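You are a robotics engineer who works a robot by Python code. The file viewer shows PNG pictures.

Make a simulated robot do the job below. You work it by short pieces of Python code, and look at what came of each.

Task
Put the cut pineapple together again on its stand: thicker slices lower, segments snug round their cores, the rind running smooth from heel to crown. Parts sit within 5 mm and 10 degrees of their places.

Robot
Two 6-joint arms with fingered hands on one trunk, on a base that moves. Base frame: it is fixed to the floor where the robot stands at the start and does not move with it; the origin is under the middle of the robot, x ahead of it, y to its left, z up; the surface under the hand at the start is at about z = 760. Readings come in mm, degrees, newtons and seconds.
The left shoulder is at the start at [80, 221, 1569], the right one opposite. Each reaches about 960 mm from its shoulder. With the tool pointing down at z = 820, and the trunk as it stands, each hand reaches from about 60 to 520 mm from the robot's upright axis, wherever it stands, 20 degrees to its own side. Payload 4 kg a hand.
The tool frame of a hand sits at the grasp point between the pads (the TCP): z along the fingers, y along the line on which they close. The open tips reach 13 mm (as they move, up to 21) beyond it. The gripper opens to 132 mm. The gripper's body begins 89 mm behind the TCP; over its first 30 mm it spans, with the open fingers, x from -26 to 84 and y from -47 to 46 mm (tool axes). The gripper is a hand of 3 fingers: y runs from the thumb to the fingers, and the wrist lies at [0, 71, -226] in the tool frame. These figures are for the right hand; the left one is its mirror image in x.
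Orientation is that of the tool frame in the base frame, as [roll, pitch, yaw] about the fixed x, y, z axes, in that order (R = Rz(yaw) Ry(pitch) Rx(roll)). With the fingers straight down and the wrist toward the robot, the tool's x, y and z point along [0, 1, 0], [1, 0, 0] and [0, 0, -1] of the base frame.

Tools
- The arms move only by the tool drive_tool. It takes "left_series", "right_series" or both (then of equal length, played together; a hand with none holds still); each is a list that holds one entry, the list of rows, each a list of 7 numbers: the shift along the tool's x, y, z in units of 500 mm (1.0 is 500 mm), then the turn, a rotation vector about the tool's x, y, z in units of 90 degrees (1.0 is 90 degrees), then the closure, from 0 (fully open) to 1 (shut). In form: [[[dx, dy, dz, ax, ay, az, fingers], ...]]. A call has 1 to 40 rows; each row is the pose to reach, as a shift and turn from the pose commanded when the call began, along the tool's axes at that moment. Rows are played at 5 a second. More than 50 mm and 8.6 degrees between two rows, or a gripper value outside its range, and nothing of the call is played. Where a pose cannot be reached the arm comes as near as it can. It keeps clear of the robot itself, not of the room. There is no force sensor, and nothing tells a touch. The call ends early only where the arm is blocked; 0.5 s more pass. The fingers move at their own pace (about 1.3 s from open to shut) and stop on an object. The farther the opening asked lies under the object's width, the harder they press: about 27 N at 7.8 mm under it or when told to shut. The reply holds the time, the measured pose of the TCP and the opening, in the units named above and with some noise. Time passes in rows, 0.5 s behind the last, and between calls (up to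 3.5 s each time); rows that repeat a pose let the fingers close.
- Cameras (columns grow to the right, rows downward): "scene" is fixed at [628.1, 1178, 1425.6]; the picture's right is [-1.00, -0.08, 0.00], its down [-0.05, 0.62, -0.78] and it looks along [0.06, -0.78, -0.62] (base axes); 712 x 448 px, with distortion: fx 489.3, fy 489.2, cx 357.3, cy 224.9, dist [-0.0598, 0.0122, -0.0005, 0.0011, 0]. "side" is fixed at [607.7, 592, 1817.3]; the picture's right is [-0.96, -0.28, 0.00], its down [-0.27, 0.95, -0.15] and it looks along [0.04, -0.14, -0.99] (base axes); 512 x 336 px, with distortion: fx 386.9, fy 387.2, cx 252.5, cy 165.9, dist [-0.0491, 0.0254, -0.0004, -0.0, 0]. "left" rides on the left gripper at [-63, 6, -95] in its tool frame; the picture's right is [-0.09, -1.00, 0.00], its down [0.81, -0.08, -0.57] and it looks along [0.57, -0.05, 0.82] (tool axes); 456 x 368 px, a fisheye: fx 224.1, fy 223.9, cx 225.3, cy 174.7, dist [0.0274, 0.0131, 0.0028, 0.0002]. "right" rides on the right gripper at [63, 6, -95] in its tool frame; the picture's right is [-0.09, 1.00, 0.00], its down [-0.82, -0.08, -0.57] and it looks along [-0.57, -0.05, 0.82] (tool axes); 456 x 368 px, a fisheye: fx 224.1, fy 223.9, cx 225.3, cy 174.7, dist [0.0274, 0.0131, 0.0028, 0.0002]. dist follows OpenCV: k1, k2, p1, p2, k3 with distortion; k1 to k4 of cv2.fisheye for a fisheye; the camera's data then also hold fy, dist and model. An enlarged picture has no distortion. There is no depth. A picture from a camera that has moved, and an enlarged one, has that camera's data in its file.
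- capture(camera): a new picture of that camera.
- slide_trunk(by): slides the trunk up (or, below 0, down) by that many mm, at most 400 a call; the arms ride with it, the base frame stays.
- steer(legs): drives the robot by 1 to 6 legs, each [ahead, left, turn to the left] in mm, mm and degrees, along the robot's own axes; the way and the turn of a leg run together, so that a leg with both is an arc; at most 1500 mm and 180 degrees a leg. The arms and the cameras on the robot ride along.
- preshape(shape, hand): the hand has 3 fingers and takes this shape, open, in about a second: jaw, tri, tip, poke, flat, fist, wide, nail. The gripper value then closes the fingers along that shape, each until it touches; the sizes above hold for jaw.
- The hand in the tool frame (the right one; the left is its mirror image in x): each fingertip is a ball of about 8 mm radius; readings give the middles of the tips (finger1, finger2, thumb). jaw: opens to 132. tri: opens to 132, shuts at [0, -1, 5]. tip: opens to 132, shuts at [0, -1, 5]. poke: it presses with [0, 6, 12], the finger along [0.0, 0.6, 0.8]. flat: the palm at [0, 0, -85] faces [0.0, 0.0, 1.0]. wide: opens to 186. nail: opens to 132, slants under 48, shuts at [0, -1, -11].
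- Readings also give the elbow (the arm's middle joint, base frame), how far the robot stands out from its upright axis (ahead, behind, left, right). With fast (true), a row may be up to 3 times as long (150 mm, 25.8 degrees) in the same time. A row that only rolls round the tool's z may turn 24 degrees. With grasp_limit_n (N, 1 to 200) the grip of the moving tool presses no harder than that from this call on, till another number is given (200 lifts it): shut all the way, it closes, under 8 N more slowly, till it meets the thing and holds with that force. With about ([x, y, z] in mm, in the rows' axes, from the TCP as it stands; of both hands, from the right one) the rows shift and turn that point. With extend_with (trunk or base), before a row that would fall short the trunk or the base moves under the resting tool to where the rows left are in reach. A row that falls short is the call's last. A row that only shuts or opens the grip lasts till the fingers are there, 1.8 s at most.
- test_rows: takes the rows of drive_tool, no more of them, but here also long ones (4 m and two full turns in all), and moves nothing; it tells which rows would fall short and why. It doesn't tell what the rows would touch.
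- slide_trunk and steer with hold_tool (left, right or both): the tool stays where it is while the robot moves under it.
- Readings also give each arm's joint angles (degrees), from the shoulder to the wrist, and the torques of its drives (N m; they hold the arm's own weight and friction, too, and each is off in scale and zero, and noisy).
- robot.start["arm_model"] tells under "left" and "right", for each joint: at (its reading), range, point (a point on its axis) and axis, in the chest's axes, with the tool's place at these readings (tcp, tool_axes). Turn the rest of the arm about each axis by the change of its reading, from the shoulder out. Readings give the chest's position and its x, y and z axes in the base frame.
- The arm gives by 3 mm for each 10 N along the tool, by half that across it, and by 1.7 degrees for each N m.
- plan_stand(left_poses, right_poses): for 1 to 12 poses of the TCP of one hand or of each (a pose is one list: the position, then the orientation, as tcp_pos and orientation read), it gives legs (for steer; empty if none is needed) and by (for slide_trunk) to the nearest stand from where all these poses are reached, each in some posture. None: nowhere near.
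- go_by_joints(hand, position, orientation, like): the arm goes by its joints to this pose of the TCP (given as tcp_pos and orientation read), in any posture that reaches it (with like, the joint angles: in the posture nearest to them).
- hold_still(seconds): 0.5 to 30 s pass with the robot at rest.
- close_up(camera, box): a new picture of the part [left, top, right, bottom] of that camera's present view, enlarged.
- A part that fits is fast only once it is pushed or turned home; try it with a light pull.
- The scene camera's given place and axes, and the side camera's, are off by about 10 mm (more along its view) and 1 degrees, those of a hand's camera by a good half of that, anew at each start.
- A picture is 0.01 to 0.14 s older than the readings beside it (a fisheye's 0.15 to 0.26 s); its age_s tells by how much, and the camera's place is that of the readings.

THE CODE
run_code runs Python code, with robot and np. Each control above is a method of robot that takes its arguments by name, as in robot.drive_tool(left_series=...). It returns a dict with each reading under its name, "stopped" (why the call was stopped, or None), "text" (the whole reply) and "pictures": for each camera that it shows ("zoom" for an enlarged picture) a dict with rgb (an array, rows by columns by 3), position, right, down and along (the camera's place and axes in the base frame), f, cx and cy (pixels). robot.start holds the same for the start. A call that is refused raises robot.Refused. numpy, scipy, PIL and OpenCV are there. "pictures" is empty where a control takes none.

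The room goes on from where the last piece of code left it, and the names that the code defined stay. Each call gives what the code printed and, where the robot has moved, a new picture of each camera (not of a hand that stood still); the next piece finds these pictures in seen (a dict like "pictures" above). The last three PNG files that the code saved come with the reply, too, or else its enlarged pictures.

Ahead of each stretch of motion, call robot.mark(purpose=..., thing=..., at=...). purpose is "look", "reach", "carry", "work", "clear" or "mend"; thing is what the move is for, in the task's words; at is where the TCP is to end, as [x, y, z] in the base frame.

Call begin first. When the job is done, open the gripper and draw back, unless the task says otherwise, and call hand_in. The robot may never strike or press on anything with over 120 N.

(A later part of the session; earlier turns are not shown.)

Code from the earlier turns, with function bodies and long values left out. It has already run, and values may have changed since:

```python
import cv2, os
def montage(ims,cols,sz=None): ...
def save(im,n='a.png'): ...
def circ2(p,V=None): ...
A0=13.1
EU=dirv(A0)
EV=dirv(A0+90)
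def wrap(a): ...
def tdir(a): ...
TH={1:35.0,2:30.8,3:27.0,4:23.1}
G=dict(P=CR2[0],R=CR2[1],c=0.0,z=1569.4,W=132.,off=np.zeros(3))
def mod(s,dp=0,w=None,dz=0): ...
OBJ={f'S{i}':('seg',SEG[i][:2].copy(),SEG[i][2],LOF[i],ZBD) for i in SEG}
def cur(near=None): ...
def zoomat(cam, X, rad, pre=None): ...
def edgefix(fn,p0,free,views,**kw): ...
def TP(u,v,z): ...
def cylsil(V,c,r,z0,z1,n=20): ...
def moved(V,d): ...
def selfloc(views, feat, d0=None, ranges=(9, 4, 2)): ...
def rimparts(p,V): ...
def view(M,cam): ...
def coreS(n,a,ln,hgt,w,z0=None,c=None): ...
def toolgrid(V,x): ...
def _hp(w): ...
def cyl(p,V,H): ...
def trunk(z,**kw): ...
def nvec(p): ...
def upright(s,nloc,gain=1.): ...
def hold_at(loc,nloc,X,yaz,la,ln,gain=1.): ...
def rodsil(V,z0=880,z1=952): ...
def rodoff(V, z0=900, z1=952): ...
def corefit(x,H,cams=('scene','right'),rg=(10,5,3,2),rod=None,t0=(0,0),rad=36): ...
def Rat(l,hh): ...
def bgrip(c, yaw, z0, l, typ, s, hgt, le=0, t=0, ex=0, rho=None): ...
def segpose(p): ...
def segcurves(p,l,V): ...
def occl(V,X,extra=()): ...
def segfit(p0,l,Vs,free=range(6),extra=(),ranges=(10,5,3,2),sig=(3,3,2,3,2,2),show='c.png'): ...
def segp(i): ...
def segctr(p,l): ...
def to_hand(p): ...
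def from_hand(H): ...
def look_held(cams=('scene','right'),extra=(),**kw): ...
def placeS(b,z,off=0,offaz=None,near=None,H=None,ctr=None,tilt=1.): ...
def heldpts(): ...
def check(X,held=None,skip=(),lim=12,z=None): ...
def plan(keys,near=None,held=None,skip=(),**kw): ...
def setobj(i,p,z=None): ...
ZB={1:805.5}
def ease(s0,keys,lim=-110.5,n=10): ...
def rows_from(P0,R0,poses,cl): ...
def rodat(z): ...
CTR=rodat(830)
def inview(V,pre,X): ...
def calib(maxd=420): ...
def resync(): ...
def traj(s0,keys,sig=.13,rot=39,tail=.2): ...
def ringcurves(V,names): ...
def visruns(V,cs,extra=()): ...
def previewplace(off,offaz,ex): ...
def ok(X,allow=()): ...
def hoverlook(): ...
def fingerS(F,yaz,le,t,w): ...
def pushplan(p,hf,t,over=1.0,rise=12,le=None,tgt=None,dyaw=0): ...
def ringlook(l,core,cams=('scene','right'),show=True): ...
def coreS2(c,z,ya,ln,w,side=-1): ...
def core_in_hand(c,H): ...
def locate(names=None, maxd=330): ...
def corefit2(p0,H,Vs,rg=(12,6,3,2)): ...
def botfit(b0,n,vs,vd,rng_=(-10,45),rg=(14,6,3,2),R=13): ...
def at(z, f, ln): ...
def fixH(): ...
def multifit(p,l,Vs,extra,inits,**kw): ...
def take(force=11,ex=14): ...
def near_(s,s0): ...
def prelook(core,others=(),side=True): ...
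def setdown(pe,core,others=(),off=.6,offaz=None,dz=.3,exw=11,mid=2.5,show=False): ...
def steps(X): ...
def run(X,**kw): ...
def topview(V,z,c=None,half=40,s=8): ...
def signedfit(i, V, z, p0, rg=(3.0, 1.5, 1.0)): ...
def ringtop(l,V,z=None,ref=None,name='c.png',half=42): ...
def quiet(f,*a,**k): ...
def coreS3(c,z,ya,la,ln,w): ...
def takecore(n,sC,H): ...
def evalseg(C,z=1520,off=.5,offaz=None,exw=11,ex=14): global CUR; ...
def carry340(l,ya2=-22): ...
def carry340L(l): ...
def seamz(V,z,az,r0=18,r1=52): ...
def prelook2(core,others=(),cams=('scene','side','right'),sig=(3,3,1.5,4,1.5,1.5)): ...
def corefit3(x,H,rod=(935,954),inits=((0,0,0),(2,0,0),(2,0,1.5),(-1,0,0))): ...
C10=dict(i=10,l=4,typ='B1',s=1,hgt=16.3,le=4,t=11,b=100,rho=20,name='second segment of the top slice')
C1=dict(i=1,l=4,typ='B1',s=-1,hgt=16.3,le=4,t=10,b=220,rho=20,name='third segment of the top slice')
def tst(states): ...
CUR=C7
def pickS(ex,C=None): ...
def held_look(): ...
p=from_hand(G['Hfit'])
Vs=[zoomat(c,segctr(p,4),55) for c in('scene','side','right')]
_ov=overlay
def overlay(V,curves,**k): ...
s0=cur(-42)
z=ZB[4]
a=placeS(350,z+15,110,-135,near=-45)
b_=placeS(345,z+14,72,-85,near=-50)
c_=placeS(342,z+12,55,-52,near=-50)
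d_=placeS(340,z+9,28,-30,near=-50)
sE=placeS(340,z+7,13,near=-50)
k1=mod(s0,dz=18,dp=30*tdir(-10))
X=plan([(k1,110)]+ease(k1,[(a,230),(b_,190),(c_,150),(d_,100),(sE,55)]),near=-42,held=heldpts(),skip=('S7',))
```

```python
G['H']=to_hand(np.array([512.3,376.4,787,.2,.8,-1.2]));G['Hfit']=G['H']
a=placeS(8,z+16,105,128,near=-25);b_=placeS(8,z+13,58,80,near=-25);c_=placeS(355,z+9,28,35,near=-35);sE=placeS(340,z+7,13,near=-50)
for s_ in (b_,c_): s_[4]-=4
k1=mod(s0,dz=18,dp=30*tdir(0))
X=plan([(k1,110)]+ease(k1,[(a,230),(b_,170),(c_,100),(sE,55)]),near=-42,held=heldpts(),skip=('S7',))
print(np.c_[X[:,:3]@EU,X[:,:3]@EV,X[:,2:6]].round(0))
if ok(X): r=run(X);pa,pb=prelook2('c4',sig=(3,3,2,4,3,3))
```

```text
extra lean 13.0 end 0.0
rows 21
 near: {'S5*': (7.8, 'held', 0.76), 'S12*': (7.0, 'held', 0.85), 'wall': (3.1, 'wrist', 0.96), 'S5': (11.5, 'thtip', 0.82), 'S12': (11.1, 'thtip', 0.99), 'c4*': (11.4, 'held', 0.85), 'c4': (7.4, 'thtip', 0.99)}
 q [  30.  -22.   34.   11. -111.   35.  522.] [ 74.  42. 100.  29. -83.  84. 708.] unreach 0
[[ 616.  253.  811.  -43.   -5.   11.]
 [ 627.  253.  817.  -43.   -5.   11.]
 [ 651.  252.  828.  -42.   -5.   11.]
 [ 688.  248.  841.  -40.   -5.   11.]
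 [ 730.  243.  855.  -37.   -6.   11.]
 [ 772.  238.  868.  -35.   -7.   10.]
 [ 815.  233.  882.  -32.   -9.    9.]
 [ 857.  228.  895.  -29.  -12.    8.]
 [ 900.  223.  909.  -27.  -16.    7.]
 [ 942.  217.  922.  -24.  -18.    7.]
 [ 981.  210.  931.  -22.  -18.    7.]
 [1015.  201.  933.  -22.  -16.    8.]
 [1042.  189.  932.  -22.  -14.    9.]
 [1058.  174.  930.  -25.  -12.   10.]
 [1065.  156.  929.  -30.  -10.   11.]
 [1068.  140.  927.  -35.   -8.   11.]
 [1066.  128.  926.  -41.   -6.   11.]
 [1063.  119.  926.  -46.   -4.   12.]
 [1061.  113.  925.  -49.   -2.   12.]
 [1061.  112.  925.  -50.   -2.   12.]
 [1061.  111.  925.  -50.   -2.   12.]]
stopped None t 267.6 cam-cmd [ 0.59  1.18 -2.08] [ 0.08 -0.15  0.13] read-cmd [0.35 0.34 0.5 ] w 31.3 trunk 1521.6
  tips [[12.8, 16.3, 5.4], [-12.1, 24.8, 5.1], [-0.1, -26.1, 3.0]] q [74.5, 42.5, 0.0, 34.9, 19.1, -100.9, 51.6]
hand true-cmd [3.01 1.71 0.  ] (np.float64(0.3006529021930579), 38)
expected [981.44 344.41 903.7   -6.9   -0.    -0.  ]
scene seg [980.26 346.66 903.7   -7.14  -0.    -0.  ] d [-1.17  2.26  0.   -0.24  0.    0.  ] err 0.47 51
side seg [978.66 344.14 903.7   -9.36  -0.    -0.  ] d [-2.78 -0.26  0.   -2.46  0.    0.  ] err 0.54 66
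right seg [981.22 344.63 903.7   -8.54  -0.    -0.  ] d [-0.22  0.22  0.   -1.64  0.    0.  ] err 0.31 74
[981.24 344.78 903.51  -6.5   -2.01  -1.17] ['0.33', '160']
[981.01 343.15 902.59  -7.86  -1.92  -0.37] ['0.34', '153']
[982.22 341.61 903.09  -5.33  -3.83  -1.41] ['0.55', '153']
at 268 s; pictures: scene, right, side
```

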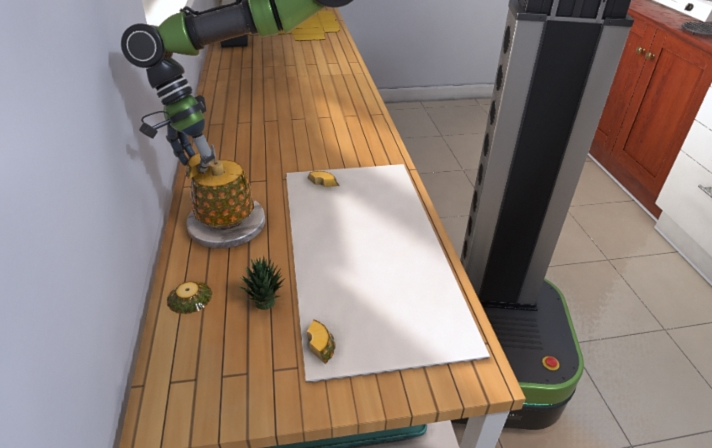

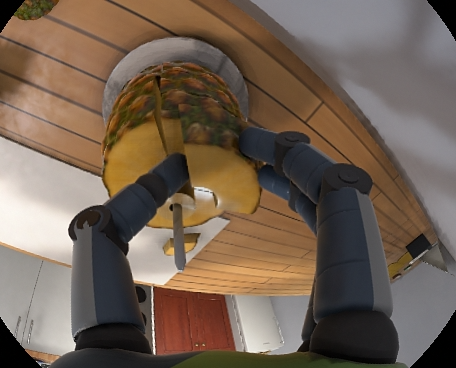

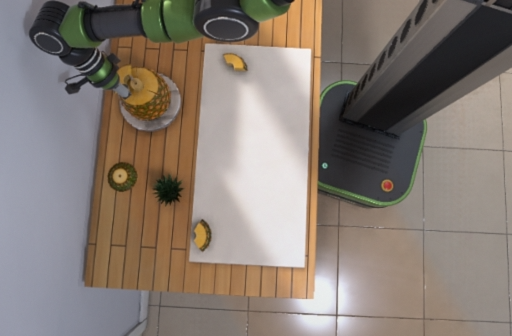

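View /workdir/runs/start0/c.png

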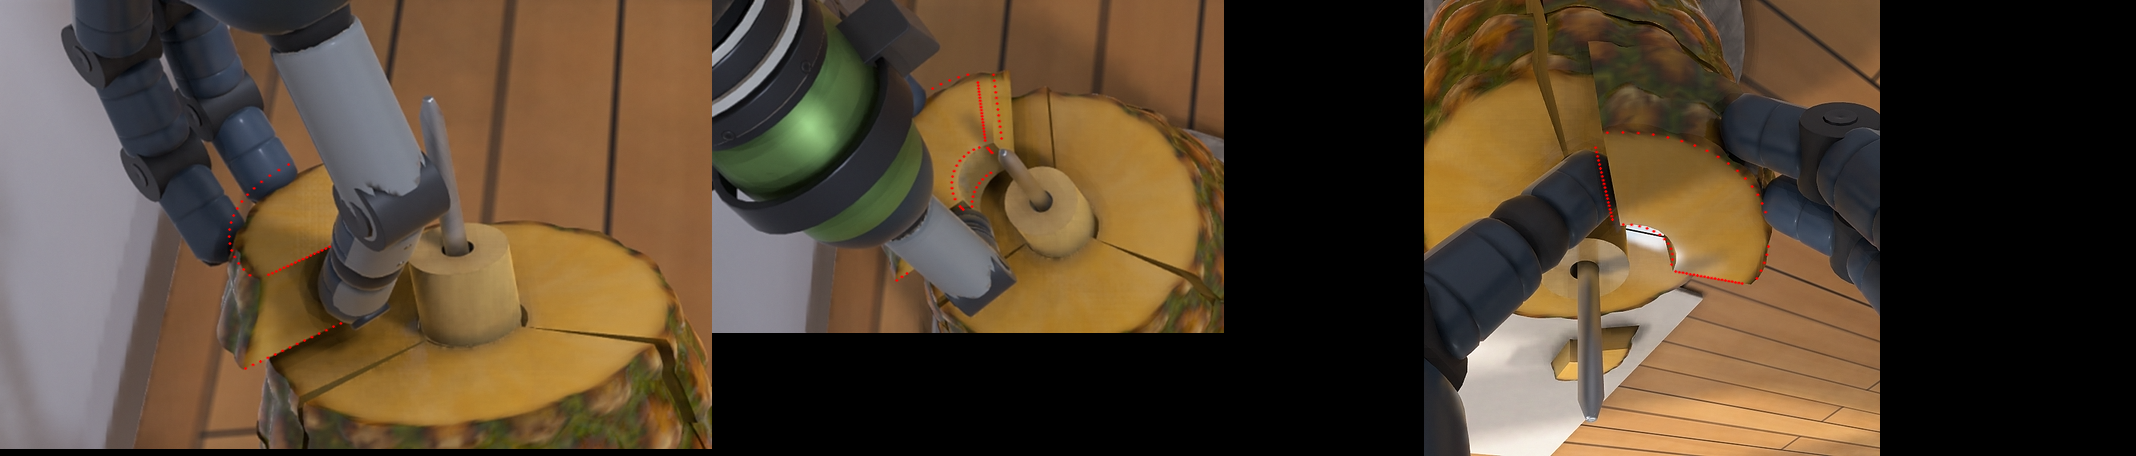

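```python
X_=segctr(pa,4)+np.array([-8,0,0]);Vs=[zoomat('scene',X_,40),zoomat('side',X_,40)]
pm=multifit(pa,4,Vs,('c4',),[np.array(d,float) for d in ([-2,-1,-1,-2,0,0],[-3,-1,-1,-3,-2,0],[-2.5,-.5,-2,-2,-2,2],[-3,0,0,-2,0,2],[-2,-2,-1,-2,-3,0])],ranges=(6,4,3,2),sig=(4,4,3,4,4,4))
save(montage([cv2.resize(v['img'],None,fx=1.6,fy=1.6,interpolation=cv2.INTER_CUBIC) for v in Vs],2),'a.png')
```

```text
[978.56 343.75 903.55  -9.46  -1.39   1.11] ['0.25', '106']
[979.68 343.1  900.79  -9.17  -0.5    1.59] ['0.25', '104']
[978.59 343.75 903.52  -9.47  -1.41   1.07] ['0.26', '106']
at 268 s; pictures: c.png
```

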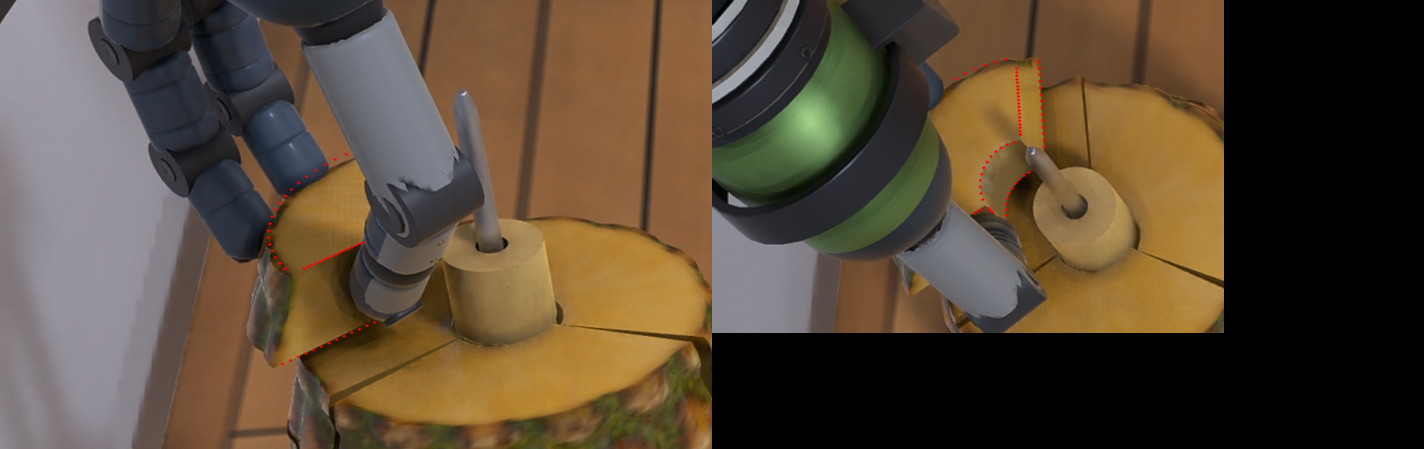

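View /workdir/runs/start0/c.png

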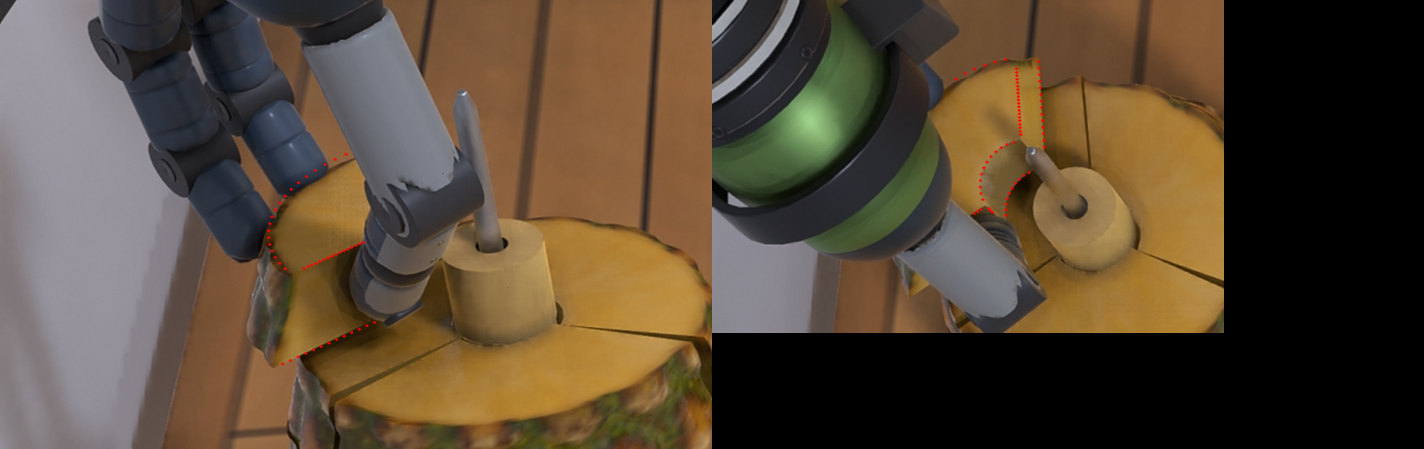

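```python
ZB[4]=896.5
for i in (5,9,12): o=OBJ[f'S{i}'];OBJ[f'S{i}']=o[:4]+(ZB[4]-TH[3],)
pe=np.array([978.8,343.9,902.5,-9.6,-.6,.8])
out=setdown(pe,'c4',off=.1,dz=.3,exw=12)
v=zoomat('side',np.r_[CTR[:2],912],50);q=signedfit(7,v,919.4,np.r_[CTR[:2],-6.9]);print(q[:3],q[0][:2]-CTR[:2]);save(v['img'],'a.png')
```

```text
rows 5
 near: {'S12': (7.0, 'thtip', 0.96), 'S12*': (0.3, 'held', 0.96), 'c4': (-0.6, 'thtip', 0.92), 'c4*': (0.8, 'held', 0.96), 'wall': (3.2, 'wrist', 0.0), 'S5': (5.9, 'thtip', 0.96), 'c2*': (1.0, 'held', 0.96), 'S5*': (1.4, 'held', 0.92), 'S9*': (1.7, 'held', 0.96), 'c2': (8.1, 'thtip', 0.92), 'rod': (9.8, 'thtip', 0.85), 'rod*': (10.5, 'held', 0.92)}
 q [  74.   37.   35.   19. -103.   51.  696.] [  74.   42.   43.   19. -100.   52.  707.] unreach 0
stopped None t 269.0 cam-cmd [ 1.41  1.31 -0.62] [ 0.05  0.05 -0.02] read-cmd [ 0.91  1.3  -0.95] w 31.3 trunk 1521.6
  tips [[12.8, 16.3, 5.4], [-12.1, 24.8, 5.1], [-0.1, -26.1, 3.0]] q [74.0, 37.9, 0.0, 42.7, 18.9, -103.7, 50.4]
stopped None t 270.2 cam-cmd [ 1.58  1.3  -1.  ] [ 0.04  0.07 -0.02] read-cmd [ 1.01  1.3  -1.35] w 47.2 trunk 1521.6
  tips [[11.5, 31.1, 6.0], [-12.2, 31.1, 3.9], [0.7, -32.6, 3.5]] q [74.0, 38.0, 0.0, 42.4, 18.9, -103.5, 50.4]
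seg [964.91 347.14 896.5   -5.56  -0.    -0.  ] d [-0.72  2.89  0.    1.34  0.    0.  ] err 0.4 60
   off [-0.62  2.88] b -18.7
seg [964.98 343.89 896.5   -6.25  -0.    -0.  ] d [-0.64 -0.36  0.    0.65  0.    0.  ] err 0.22 73
   off [-0.55 -0.37] b -19.3
core by hand cam [-0.67 -1.29] 0.4
(array([965.02, 345.46,  -6.69]), np.int64(13), np.float64(0.01)) [-0.5   1.19]
at 270 s; pictures: scene, right, side, c.png, a.png
```

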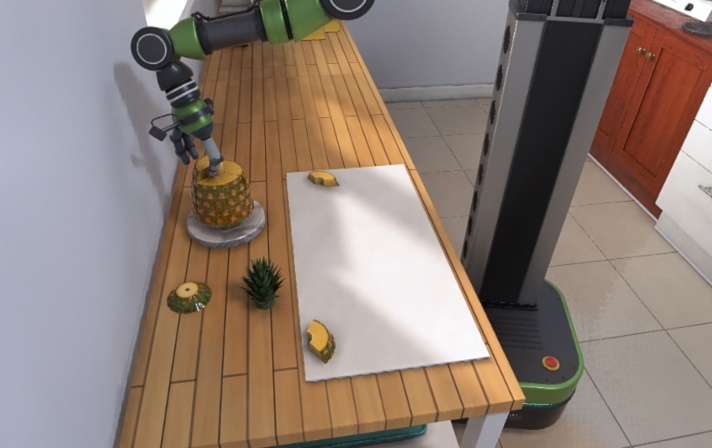

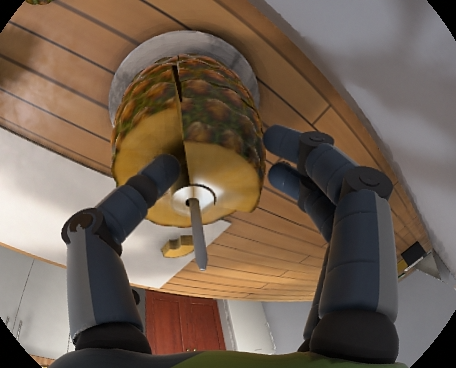

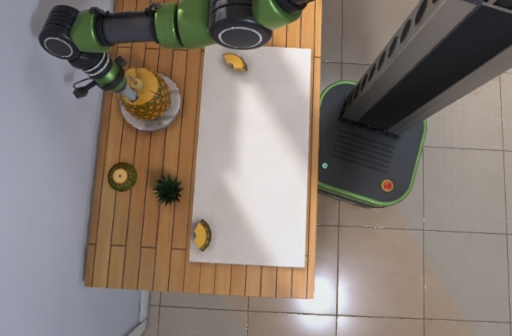

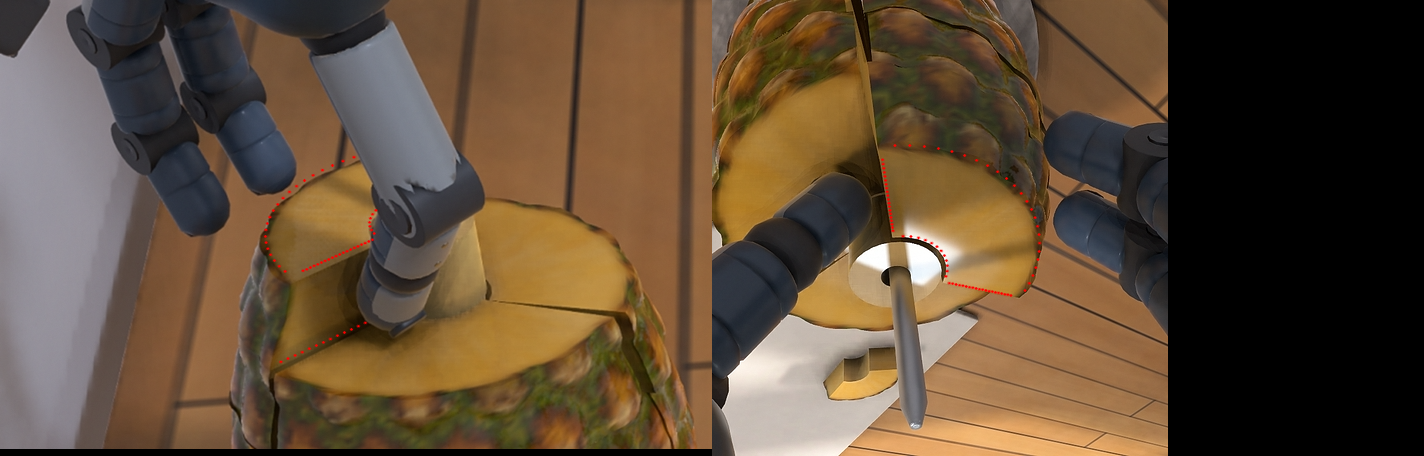

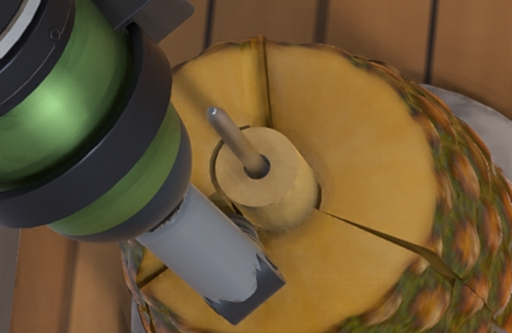

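```python
setobj(7,np.array([965.2,345.4,ZB[4],-6.6]))
C10.update(hgt=17,sh=1.8,t=10.5);CUR=C10
s0=cur(-50);k1=mod(s0,dz=24,dp=1*tdir(-50)+1*tdir(38));k1[4]-=3;k2=mod(s0,dz=32,dp=52*tdir(85));k2[3]+=22;k2[4]-=10
sH=mod(pickS(26),dz=40);sH[3]=153+wrap(sH[3]-153)
k3=sH.copy();k3[:3]=TP(830,290,900);k3[3]=85;k3[4:6]=(-3,-3)
k4=mod(sH,dz=18,dp=30*tdir(-110));k4[3]-=14
X=plan([(k1,70),(k2,130)]+ease(k2,[(k3,240),(k4,240),(sH,140)]),near=-50)
robot.mark(purpose='reach',thing=CUR['name'],at=pickS(0)[:3].tolist())
if ok(X): r=run(X);p1=hoverlook()
```

```text
extra lean 19.5 end 0.0
rows 32
 near: {'S5': (4.9, 'thtip', 0.0), 'S7': (2.2, 'thtip', 0.06), 'S12': (9.1, 'thtip', 0.0), 'c2': (8.1, 'thtip', 0.0), 'c4': (1.1, 'thtip', 0.0), 'rod': (11.7, 'thtip', 0.01)}
 q [  26.    2.   43.  -32. -111.  -92.  553.] [ 74.  37.  92.  19. -67.  51. 695.] unreach 0
stopped None t 277.3 cam-cmd [ 0.29 -0.95  0.42] [-0.14  0.25 -0.01] read-cmd [ 0.15 -0.04  1.19] w 61.1 trunk 1521.8
  tips [[12.1, 38.0, 4.8], [-12.2, 38.2, 4.9], [0.0, -39.5, 4.3]] q [26.2, 20.7, 0.0, 55.1, -30.0, -67.4, -93.1]
seg [ 741.21  666.74  765.7  -162.76    0.      0.  ] d [ 0.05 -0.1   0.   -0.23  0.    0.  ] err 0.22 95
seg [ 742.4   667.18  765.7  -162.64    0.      0.  ] d [ 1.25  0.34  0.   -0.12  0.    0.  ] err 0.18 69
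at 277 s; pictures: scene, right, side, c.png
```

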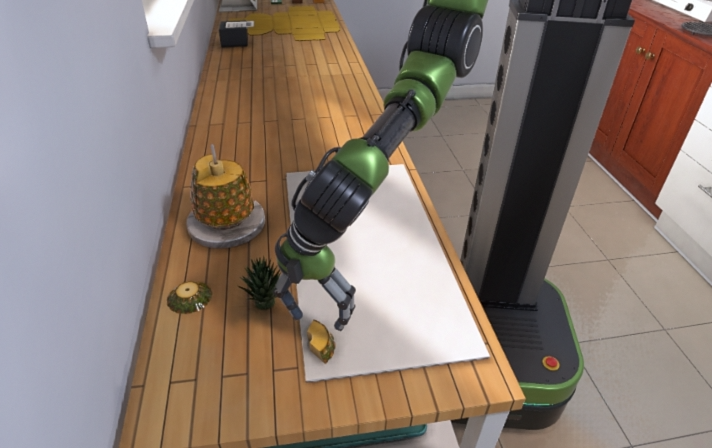

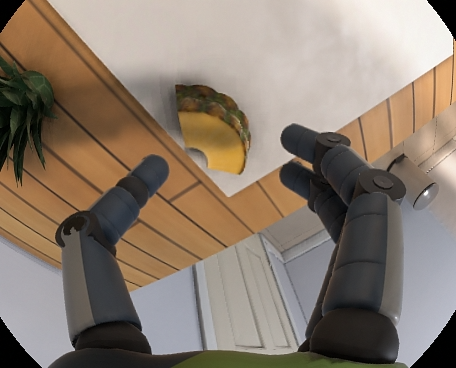

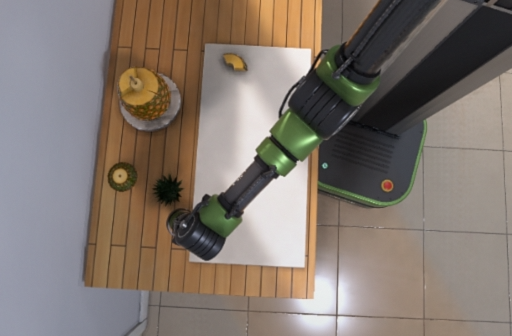

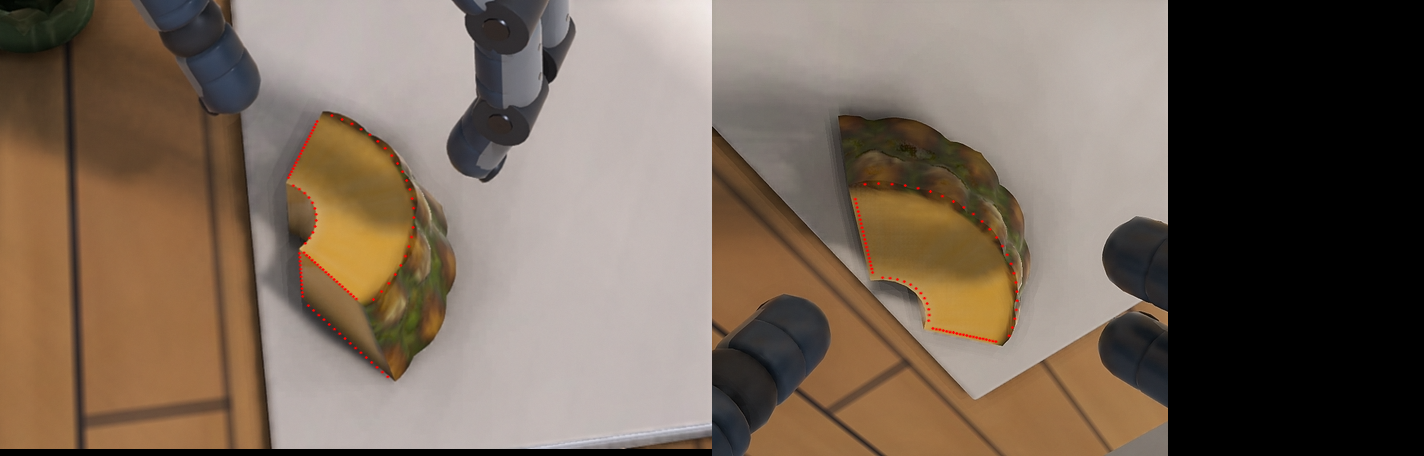

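```python
v=zoomat('side',np.r_[CTR[:2],912],50);q=signedfit(7,v,919.2,np.r_[OBJ['S7'][1],-6.6]);print(q[:3],q[0][:2]-CTR[:2],(q[0][2]-A0)%360);setobj(7,np.r_[q[0][:2],ZB[4],q[0][2]])
o=edgefix(circ2,np.r_[OBJ['c4'][1],917.8,12.9,4.1],[0,1],[v],ranges=(5,3,2));print(o[0][:2]-CTR[:2]);OBJ['c4']=('rnd',o[0][:2],895,917.8,13,13)
for i in (5,9,12):
    q=signedfit(i,v,896.5,np.r_[OBJ[f'S{i}'][1],OBJ[f'S{i}'][2]]);print(i,q[0][:2]-OBJ[f'S{i}'][1],q[1])
save(v['img'],'a.png')
setobj(10,segp(10)*.3+p1*.7)
print(take(11,16))
```

```text
(array([965.16, 345.36,  -6.66]), np.int64(26), np.float64(0.05)) [-0.37  1.1 ] 340.2388368531406
[-0.88  0.4 ]
5 [0.64 0.23] 40
9 [0.01 0.08] 34
12 [-0.63 -1.32] 27
rows 5
 near: {'S10': (3.3, 'f2tip', 0.96), 'table': (2.8, 'thtip', 0.96)}
 q [ 26.  21.  38. -33. -67. -92. 674.] [ 26.  26.  54. -31. -58. -86. 703.] unreach 0
stopped None t 278.9 cam-cmd [ 0.49 -1.89 -0.54] [-0.11  0.19  0.02] read-cmd [ 0.8   0.49 -0.11] w 52.2 trunk 1521.8
  tips [[11.8, 33.9, 4.5], [-12.8, 34.3, 4.7], [0.1, -35.3, 4.0]] q [26.3, 25.9, 0.0, 39.4, -32.8, -58.4, -87.1]
stopped None t 280.6 cam-cmd [ 0.38 -1.91 -0.86] [-0.13  0.2   0.02] read-cmd [ 0.6   0.49 -0.41] w 35.5 trunk 1521.8
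  tips [[11.7, 18.7, 5.2], [-11.9, 27.7, 5.0], [0.2, -27.6, 4.9]] q [26.3, 25.9, 0.0, 39.4, -32.8, -58.3, -87.0]
expected width 36.22255818017003
seg [ 743.75  666.38  765.7  -163.71    0.      0.  ] d [ 1.73 -0.7   0.   -1.1   0.    0.  ] err 0.27 73
True
at 281 s; pictures: scene, right, side, a.png, c.png
```

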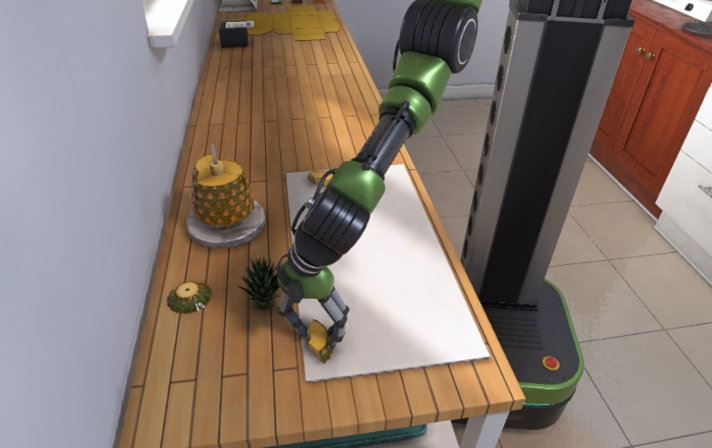

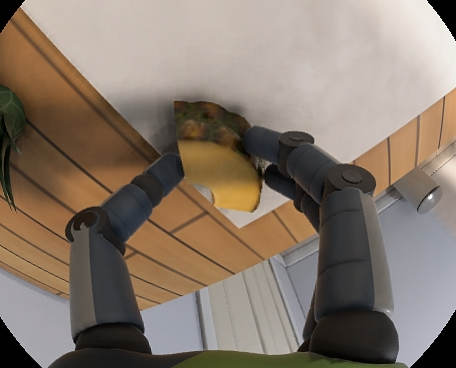

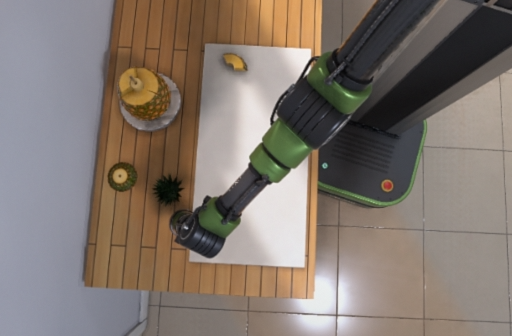

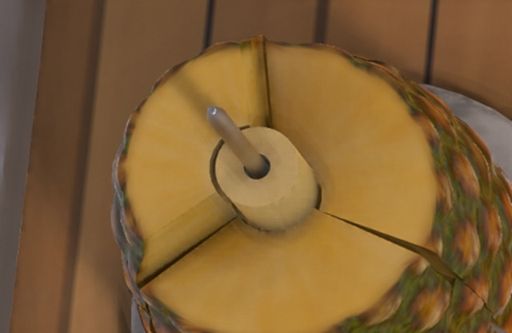

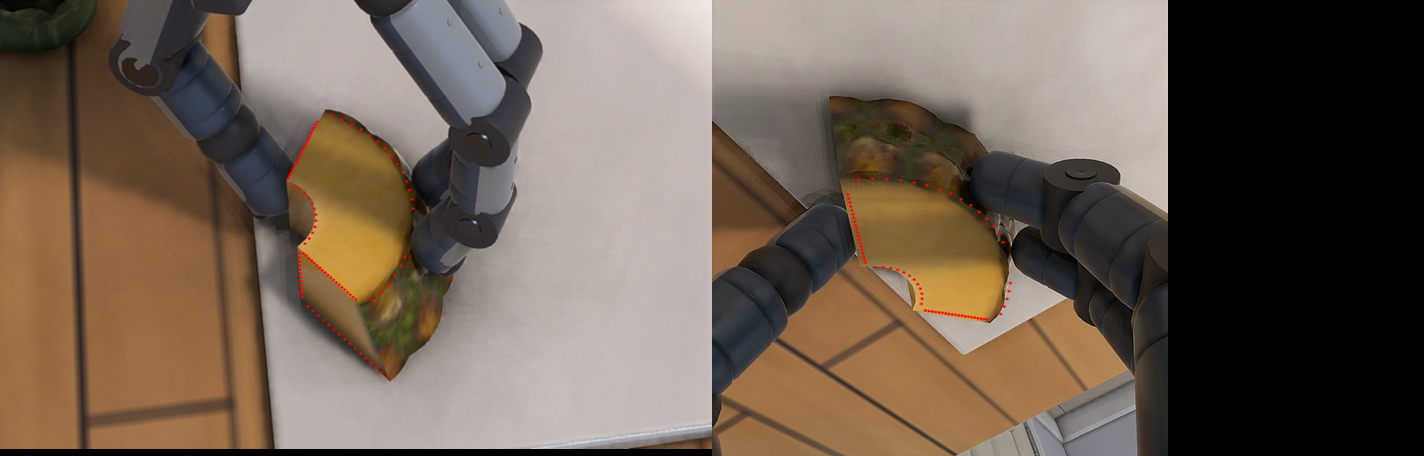

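```python
s0=cur(153);z=ZB[4]
k1=mod(s0,dz=35);k2=s0.copy();k2[:3]=TP(850,340,895);k2[3]=118
a=placeS(112,z+14,90,122,near=80);sE=placeS(100,z+7,24,84,near=70);k2[4:6]=(s0[4:6]+a[4:6])/2
X=plan([(mod(s0,dz=8),60),(k1,120)]+ease(k1,[(k2,220),(a,220),(sE,90)]),near=153,held=heldpts(),skip=('S10',))
robot.mark(purpose='carry',thing=CUR['name'],at=placeS(100,ZB[4],17,80)[:3].tolist())
if ok(X): r=run(X);pa,pb=prelook2('c4',('S7',),sig=(3,3,2,4,3,3))
```

```text
rows 19
 near: {'table': (4.4, 'thtip', 0.0), 'table*': (0.1, 'held', 0.0), 'S5*': (7.0, 'held', 0.92), 'S5': (11.3, 'thtip', 0.93), 'c4': (7.3, 'thtip', 0.99)}
 q [  26.    7.   38.  -33. -105.  -90.  579.] [ 64.  26.  85. -28. -58. -60. 703.] unreach 0
stopped None t 284.6 cam-cmd [ 0.95  0.61 -0.21] [0.13 0.28 0.16] read-cmd [0.36 0.63 0.59] w 33.2 trunk 1522.4
  tips [[12.2, 17.7, 4.7], [-12.1, 26.3, 4.6], [0.2, -27.0, 3.9]] q [64.3, 23.0, 0.0, 68.3, -27.3, -103.2, -60.9]
hand true-cmd [-2.58  2.43  0.  ] (np.float64(0.059629594939155234), 22)
expected [959.98 370.5  903.5  113.1    0.    -0.  ]
scene seg [963.61 369.75 903.5  112.11   0.    -0.  ] d [ 3.62 -0.75  0.   -0.99  0.    0.  ] err 0.24 34
side seg [964.06 370.04 903.5  113.43   0.    -0.  ] d [ 4.08 -0.47  0.    0.33  0.    0.  ] err 0.3 38
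right seg [960.41 370.85 903.5  111.69   0.    -0.  ] d [ 0.43  0.34  0.   -1.41  0.    0.  ] err 0.22 74
[959.29 371.96 903.14 111.38   2.87   1.38] ['0.33', '123']
[959.87 372.23 902.85 113.22   4.25   0.46] ['0.43', '139']
[959.96 372.25 902.86 113.33   4.24   0.45] ['0.43', '136']
at 285 s; pictures: scene, right, side
```

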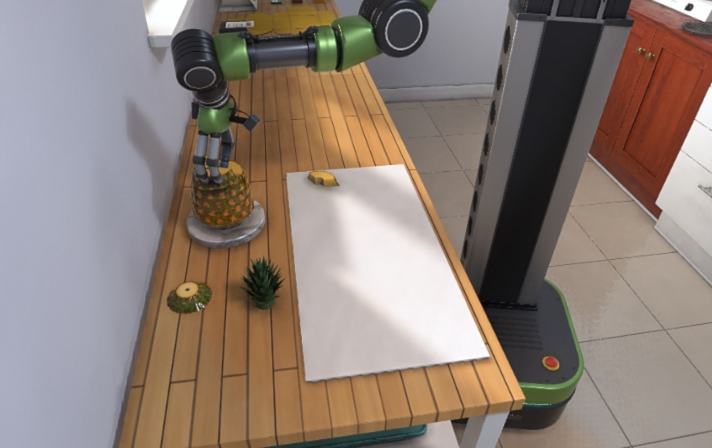

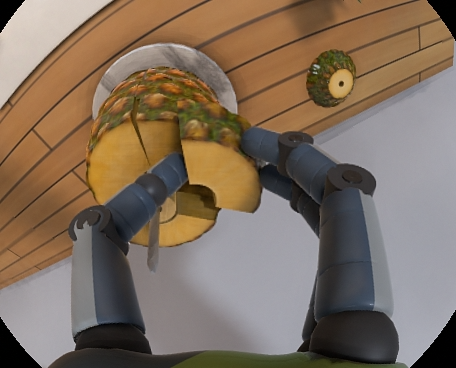

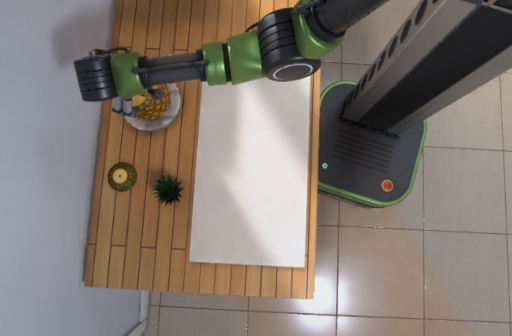

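View /workdir/runs/start0/c.png

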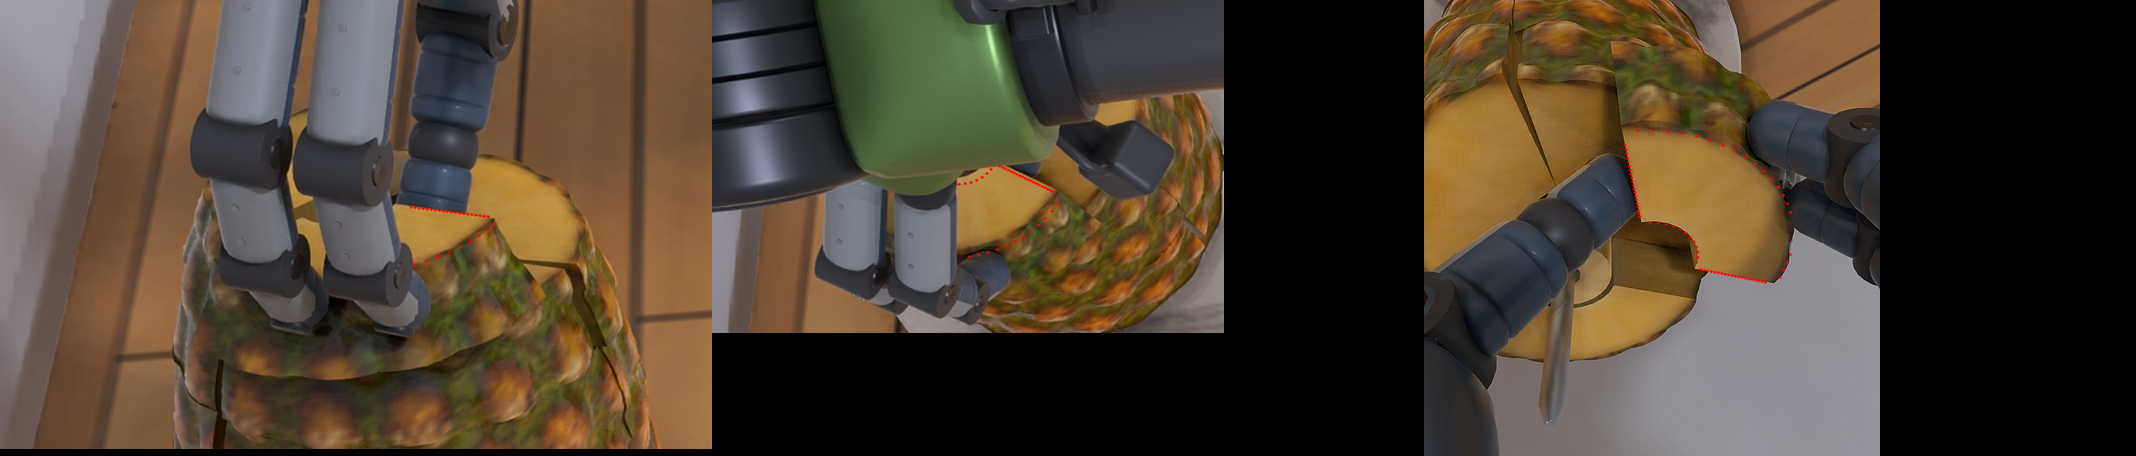

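```python
pe=np.array([963.5,369.2,902.8,111.4,0,0])
out=setdown(pe,'c4',('S7',),off=17,offaz=80,dz=.3,exw=12,mid=2)
```

```text
rows 5
 near: {'S5': (5.3, 'thtip', 0.96), 'S5*': (0.3, 'held', 0.96), 'c4': (1.4, 'thtip', 0.92), 'S9': (9.3, 'thtip', 0.96), 'S7*': (11.0, 'held', 0.96), 'c2': (10.9, 'thtip', 0.96), 'c4*': (11.4, 'held', 0.96), 'S12*': (11.9, 'held', 0.96), 'c2*': (11.9, 'held', 0.96)}
 q [  64.   22.   68.  -28. -103.  -62.  636.] [  64.   22.   68.  -28. -101.  -60.  636.] unreach 0
stopped None t 285.8 cam-cmd [ 0.2  -0.23 -0.28] [ 0.02  0.16 -0.03] read-cmd [2.2  0.34 0.09] w 33.2 trunk 1522.4
  tips [[12.2, 17.7, 4.7], [-12.1, 26.3, 4.6], [0.2, -27.0, 3.9]] q [65.1, 22.4, 0.0, 68.2, -27.8, -101.3, -62.7]
stopped None t 287.0 cam-cmd [ 0.26 -0.23 -0.04] [ 0.01  0.13 -0.02] read-cmd [2.2  0.34 0.29] w 48.7 trunk 1522.4
  tips [[11.6, 32.0, 4.1], [-11.4, 32.2, 5.2], [-0.8, -33.0, 4.3]] q [65.1, 22.4, 0.0, 68.2, -27.8, -101.3, -62.7]
seg [964.45 362.67 896.5  110.22  -0.    -0.  ] d [-0.16  1.43  0.   -2.88  0.    0.  ] err 0.22 33
   off [-1.08 18.41] b 97.1
seg [962.03 360.11 896.5  110.53  -0.    -0.  ] d [-2.57 -1.13  0.   -2.57  0.    0.  ] err 0.2 68
   off [-3.49 15.85] b 97.4
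core by hand cam [-0.61 -1.04] 0.17
at 287 s; pictures: scene, right, side, c.png
```

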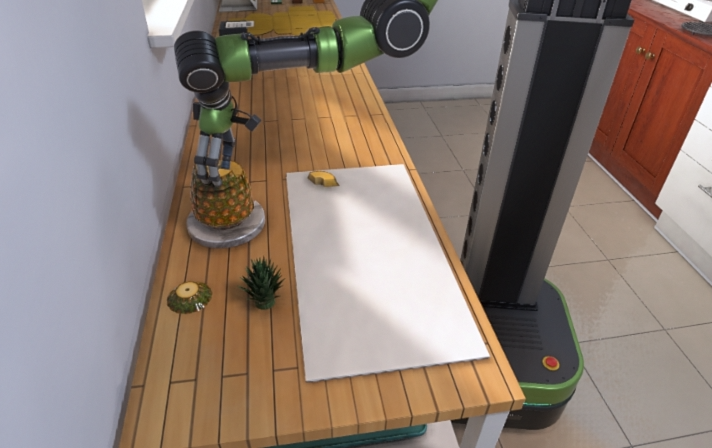

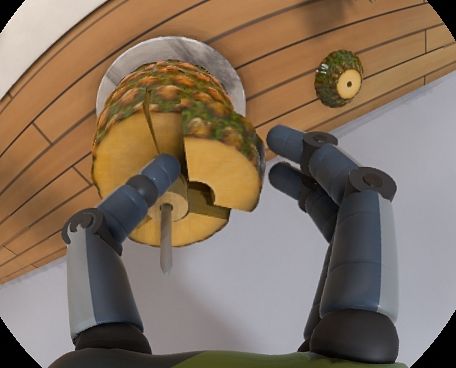

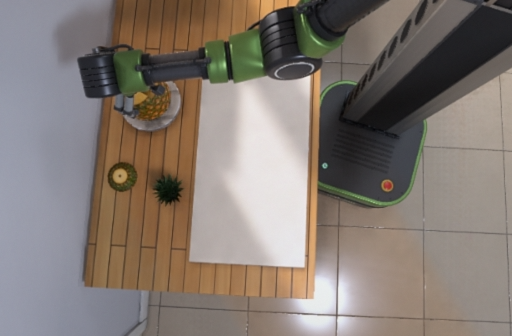

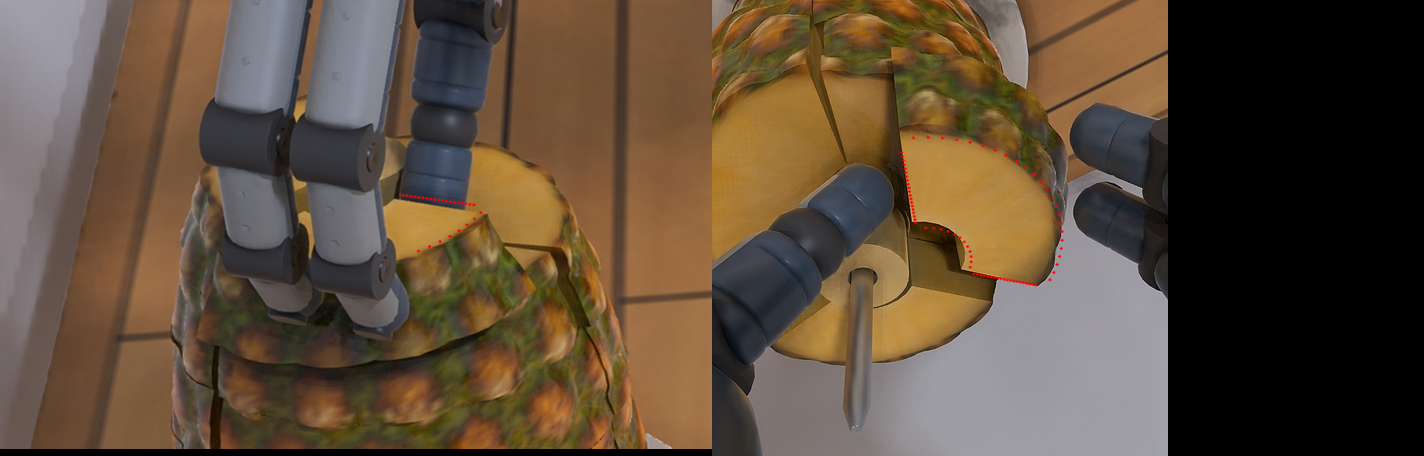

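```python
setobj(10,np.array([962.2,361.3,ZB[4],110.4]))
C1.update(hgt=17,sh=1.8,t=10);CUR=C1
s0=cur(68);k1=mod(s0,dz=24,dp=2*tdir(158));k2=mod(s0,dz=32,dp=45*tdir(165));k2[3]-=10
sH=mod(pickS(26),dz=38);sH[3]=-87.5+wrap(sH[3]+87.5)
k3=mod(sH,dz=22,dp=30*tdir(50));k3[3]+=18
X=plan([(k1,70),(k2,130)]+ease(k2,[(k3,240),(sH,140)]),near=68)
robot.mark(purpose='reach',thing=CUR['name'],at=pickS(0)[:3].tolist())
if ok(X): r=run(X);p1=hoverlook()
```

```text
extra lean 19.0 end 0.0
rows 27
 near: {'S5': (4.2, 'thtip', 0.0), 'S9': (5.1, 'thtip', 0.0), 'S10': (1.5, 'f2tip', 0.01), 'c2': (8.8, 'thtip', 0.0), 'c4': (1.3, 'thtip', 0.01)}
 q [  63.  -10.   68.  -28. -113.  -63.  533.] [101.  22.  97.  28. -94.  58. 636.] unreach 0
stopped None t 292.9 cam-cmd [3.49 0.11 0.69] [-0.15  0.22 -0.22] read-cmd [ 1.32  0.44 -0.7 ] w 61.6 trunk 1521.3
  tips [[11.8, 38.8, 5.2], [-12.2, 39.9, 5.3], [-0.4, -39.8, 3.8]] q [101.8, -8.9, 0.0, 90.9, 27.6, -94.3, 58.5]
seg [ 777.82  192.25  765.7  -106.83    0.      0.  ] d [-0.08 -0.44  0.   -0.9   0.    0.  ] err 0.47 111
seg [ 776.85  192.38  765.7  -107.99    0.      0.  ] d [-1.05 -0.31  0.   -2.06  0.    0.  ] err 0.23 96
at 293 s; pictures: scene, right, side, c.png
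```

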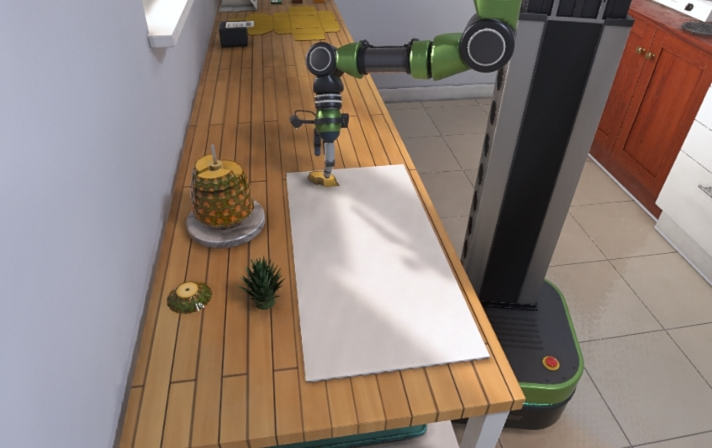

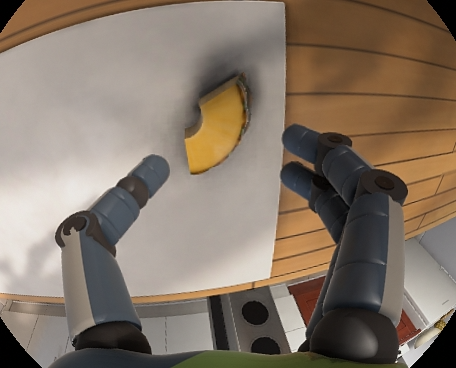

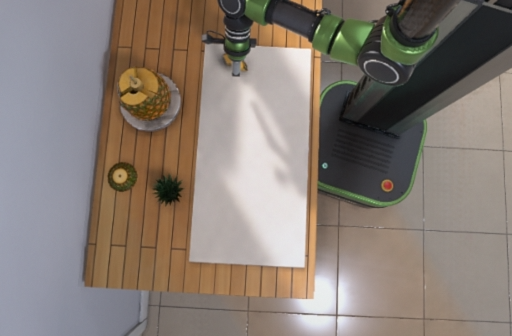

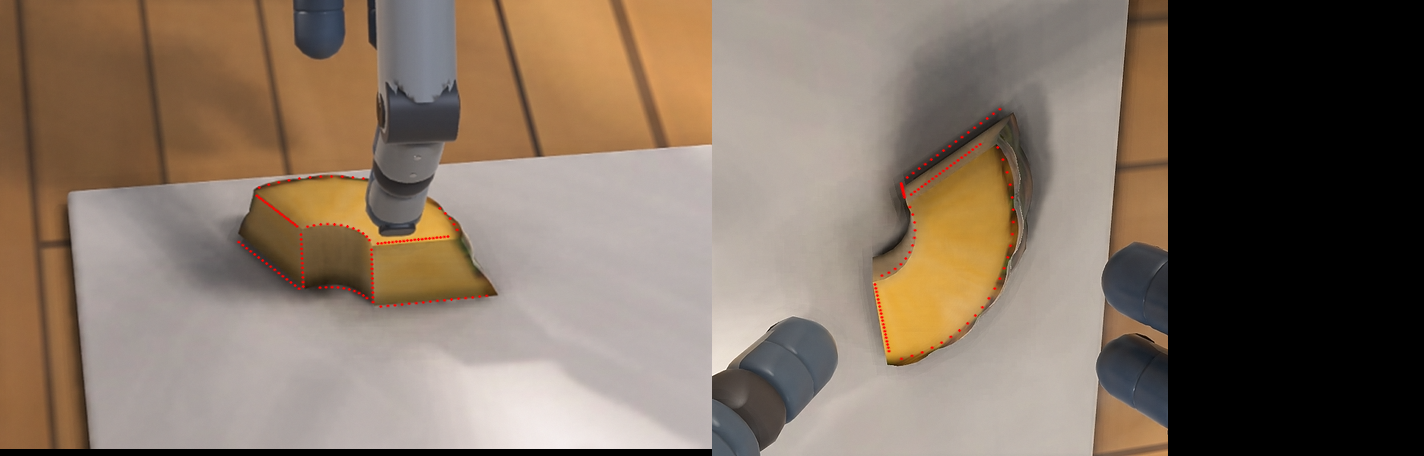

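```python
v=zoomat('side',np.r_[CTR[:2],912],55)
for i in (7,10):
    q=signedfit(i,v,919.2,np.r_[OBJ[f'S{i}'][1],OBJ[f'S{i}'][2]]);print(i,q[0][:2]-CTR[:2],(q[0][2]-A0)%360,q[1:3]);setobj(i,np.r_[q[0][:2],ZB[4],q[0][2]])
o=edgefix(circ2,np.r_[OBJ['c4'][1],917.8,12.9,4.1],[0,1],[v],ranges=(5,3,2));print(o[0][:2]-CTR[:2]);OBJ['c4']=('rnd',o[0][:2],895,917.8,13,13)
save(topview(v,919.2,half=60,s=5),'a.png')
setobj(1,p1)
evalseg(CUR,off=19,offaz=240,exw=12)
print(take(11,16))
```

```text
7 [-0.42  0.92] 340.52058090813046 (np.int64(30), np.float64(0.05))
10 [-1.7  16.35] 97.35131728983808 (np.int64(50), np.float64(0.01))
[-0.17  0.04]
pick [761.7 168.6 787.5 -89.6  -4.1  10.   36.4]
 near: {'table': (3.2, 'thtip', 0.0)}
 q [101.  -9.  84.  28. -87.  57. 584.] [101.  -9.  84.  28. -87.  57. 584.] unreach 0
place [ 937.9  308.5  918.6 -108.5   -0.6   10.8    0. ]
 near: {'S9': (3.7, 'thtip', 0.5), 'S10': (3.9, 'thlink', 0.5), 'c4': (2.5, 'thtip', 0.5), 'S5': (6.8, 'thtip', 0.5), 'c2': (9.3, 'thtip', 0.5)}
 q [ 79.  13.  81.  28. -83. 102. 595.] [ 79.  13.  81.  28. -83. 102. 595.] unreach 0
rows 5
 near: {'S1': (3.5, 'f1tip', 0.96), 'table': (3.1, 'thtip', 0.96)}
 q [101. -10.  84.  28. -94.  57. 555.] [101.  -9.  92.  28. -87.  58. 585.] unreach 0
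stopped None t 294.3 cam-cmd [ 3.31 -0.55  0.9 ] [-0.18  0.11  0.24] read-cmd [0.54 0.62 0.4 ] w 53.2 trunk 1521.3
  tips [[12.3, 34.2, 4.9], [-12.7, 34.6, 4.3], [-0.1, -35.2, 3.7]] q [101.7, -7.5, 0.0, 83.1, 27.8, -87.8, 56.9]
stopped None t 296.1 cam-cmd [ 3.1  -0.47  1.01] [-0.19  0.12  0.24] read-cmd [0.34 0.62 0.5 ] w 35.2 trunk 1521.3
  tips [[12.2, 27.8, 5.3], [-11.7, 19.1, 4.4], [0.2, -28.0, 4.1]] q [101.7, -7.5, 0.0, 83.1, 27.8, -87.8, 56.9]
expected width 36.42179633318701
seg [ 776.21  193.02  765.7  -107.66    0.      0.  ] d [-0.64  0.64  0.    0.33  0.    0.  ] err 0.26 96
True
at 296 s; pictures: scene, right, side, a.png, c.png
```

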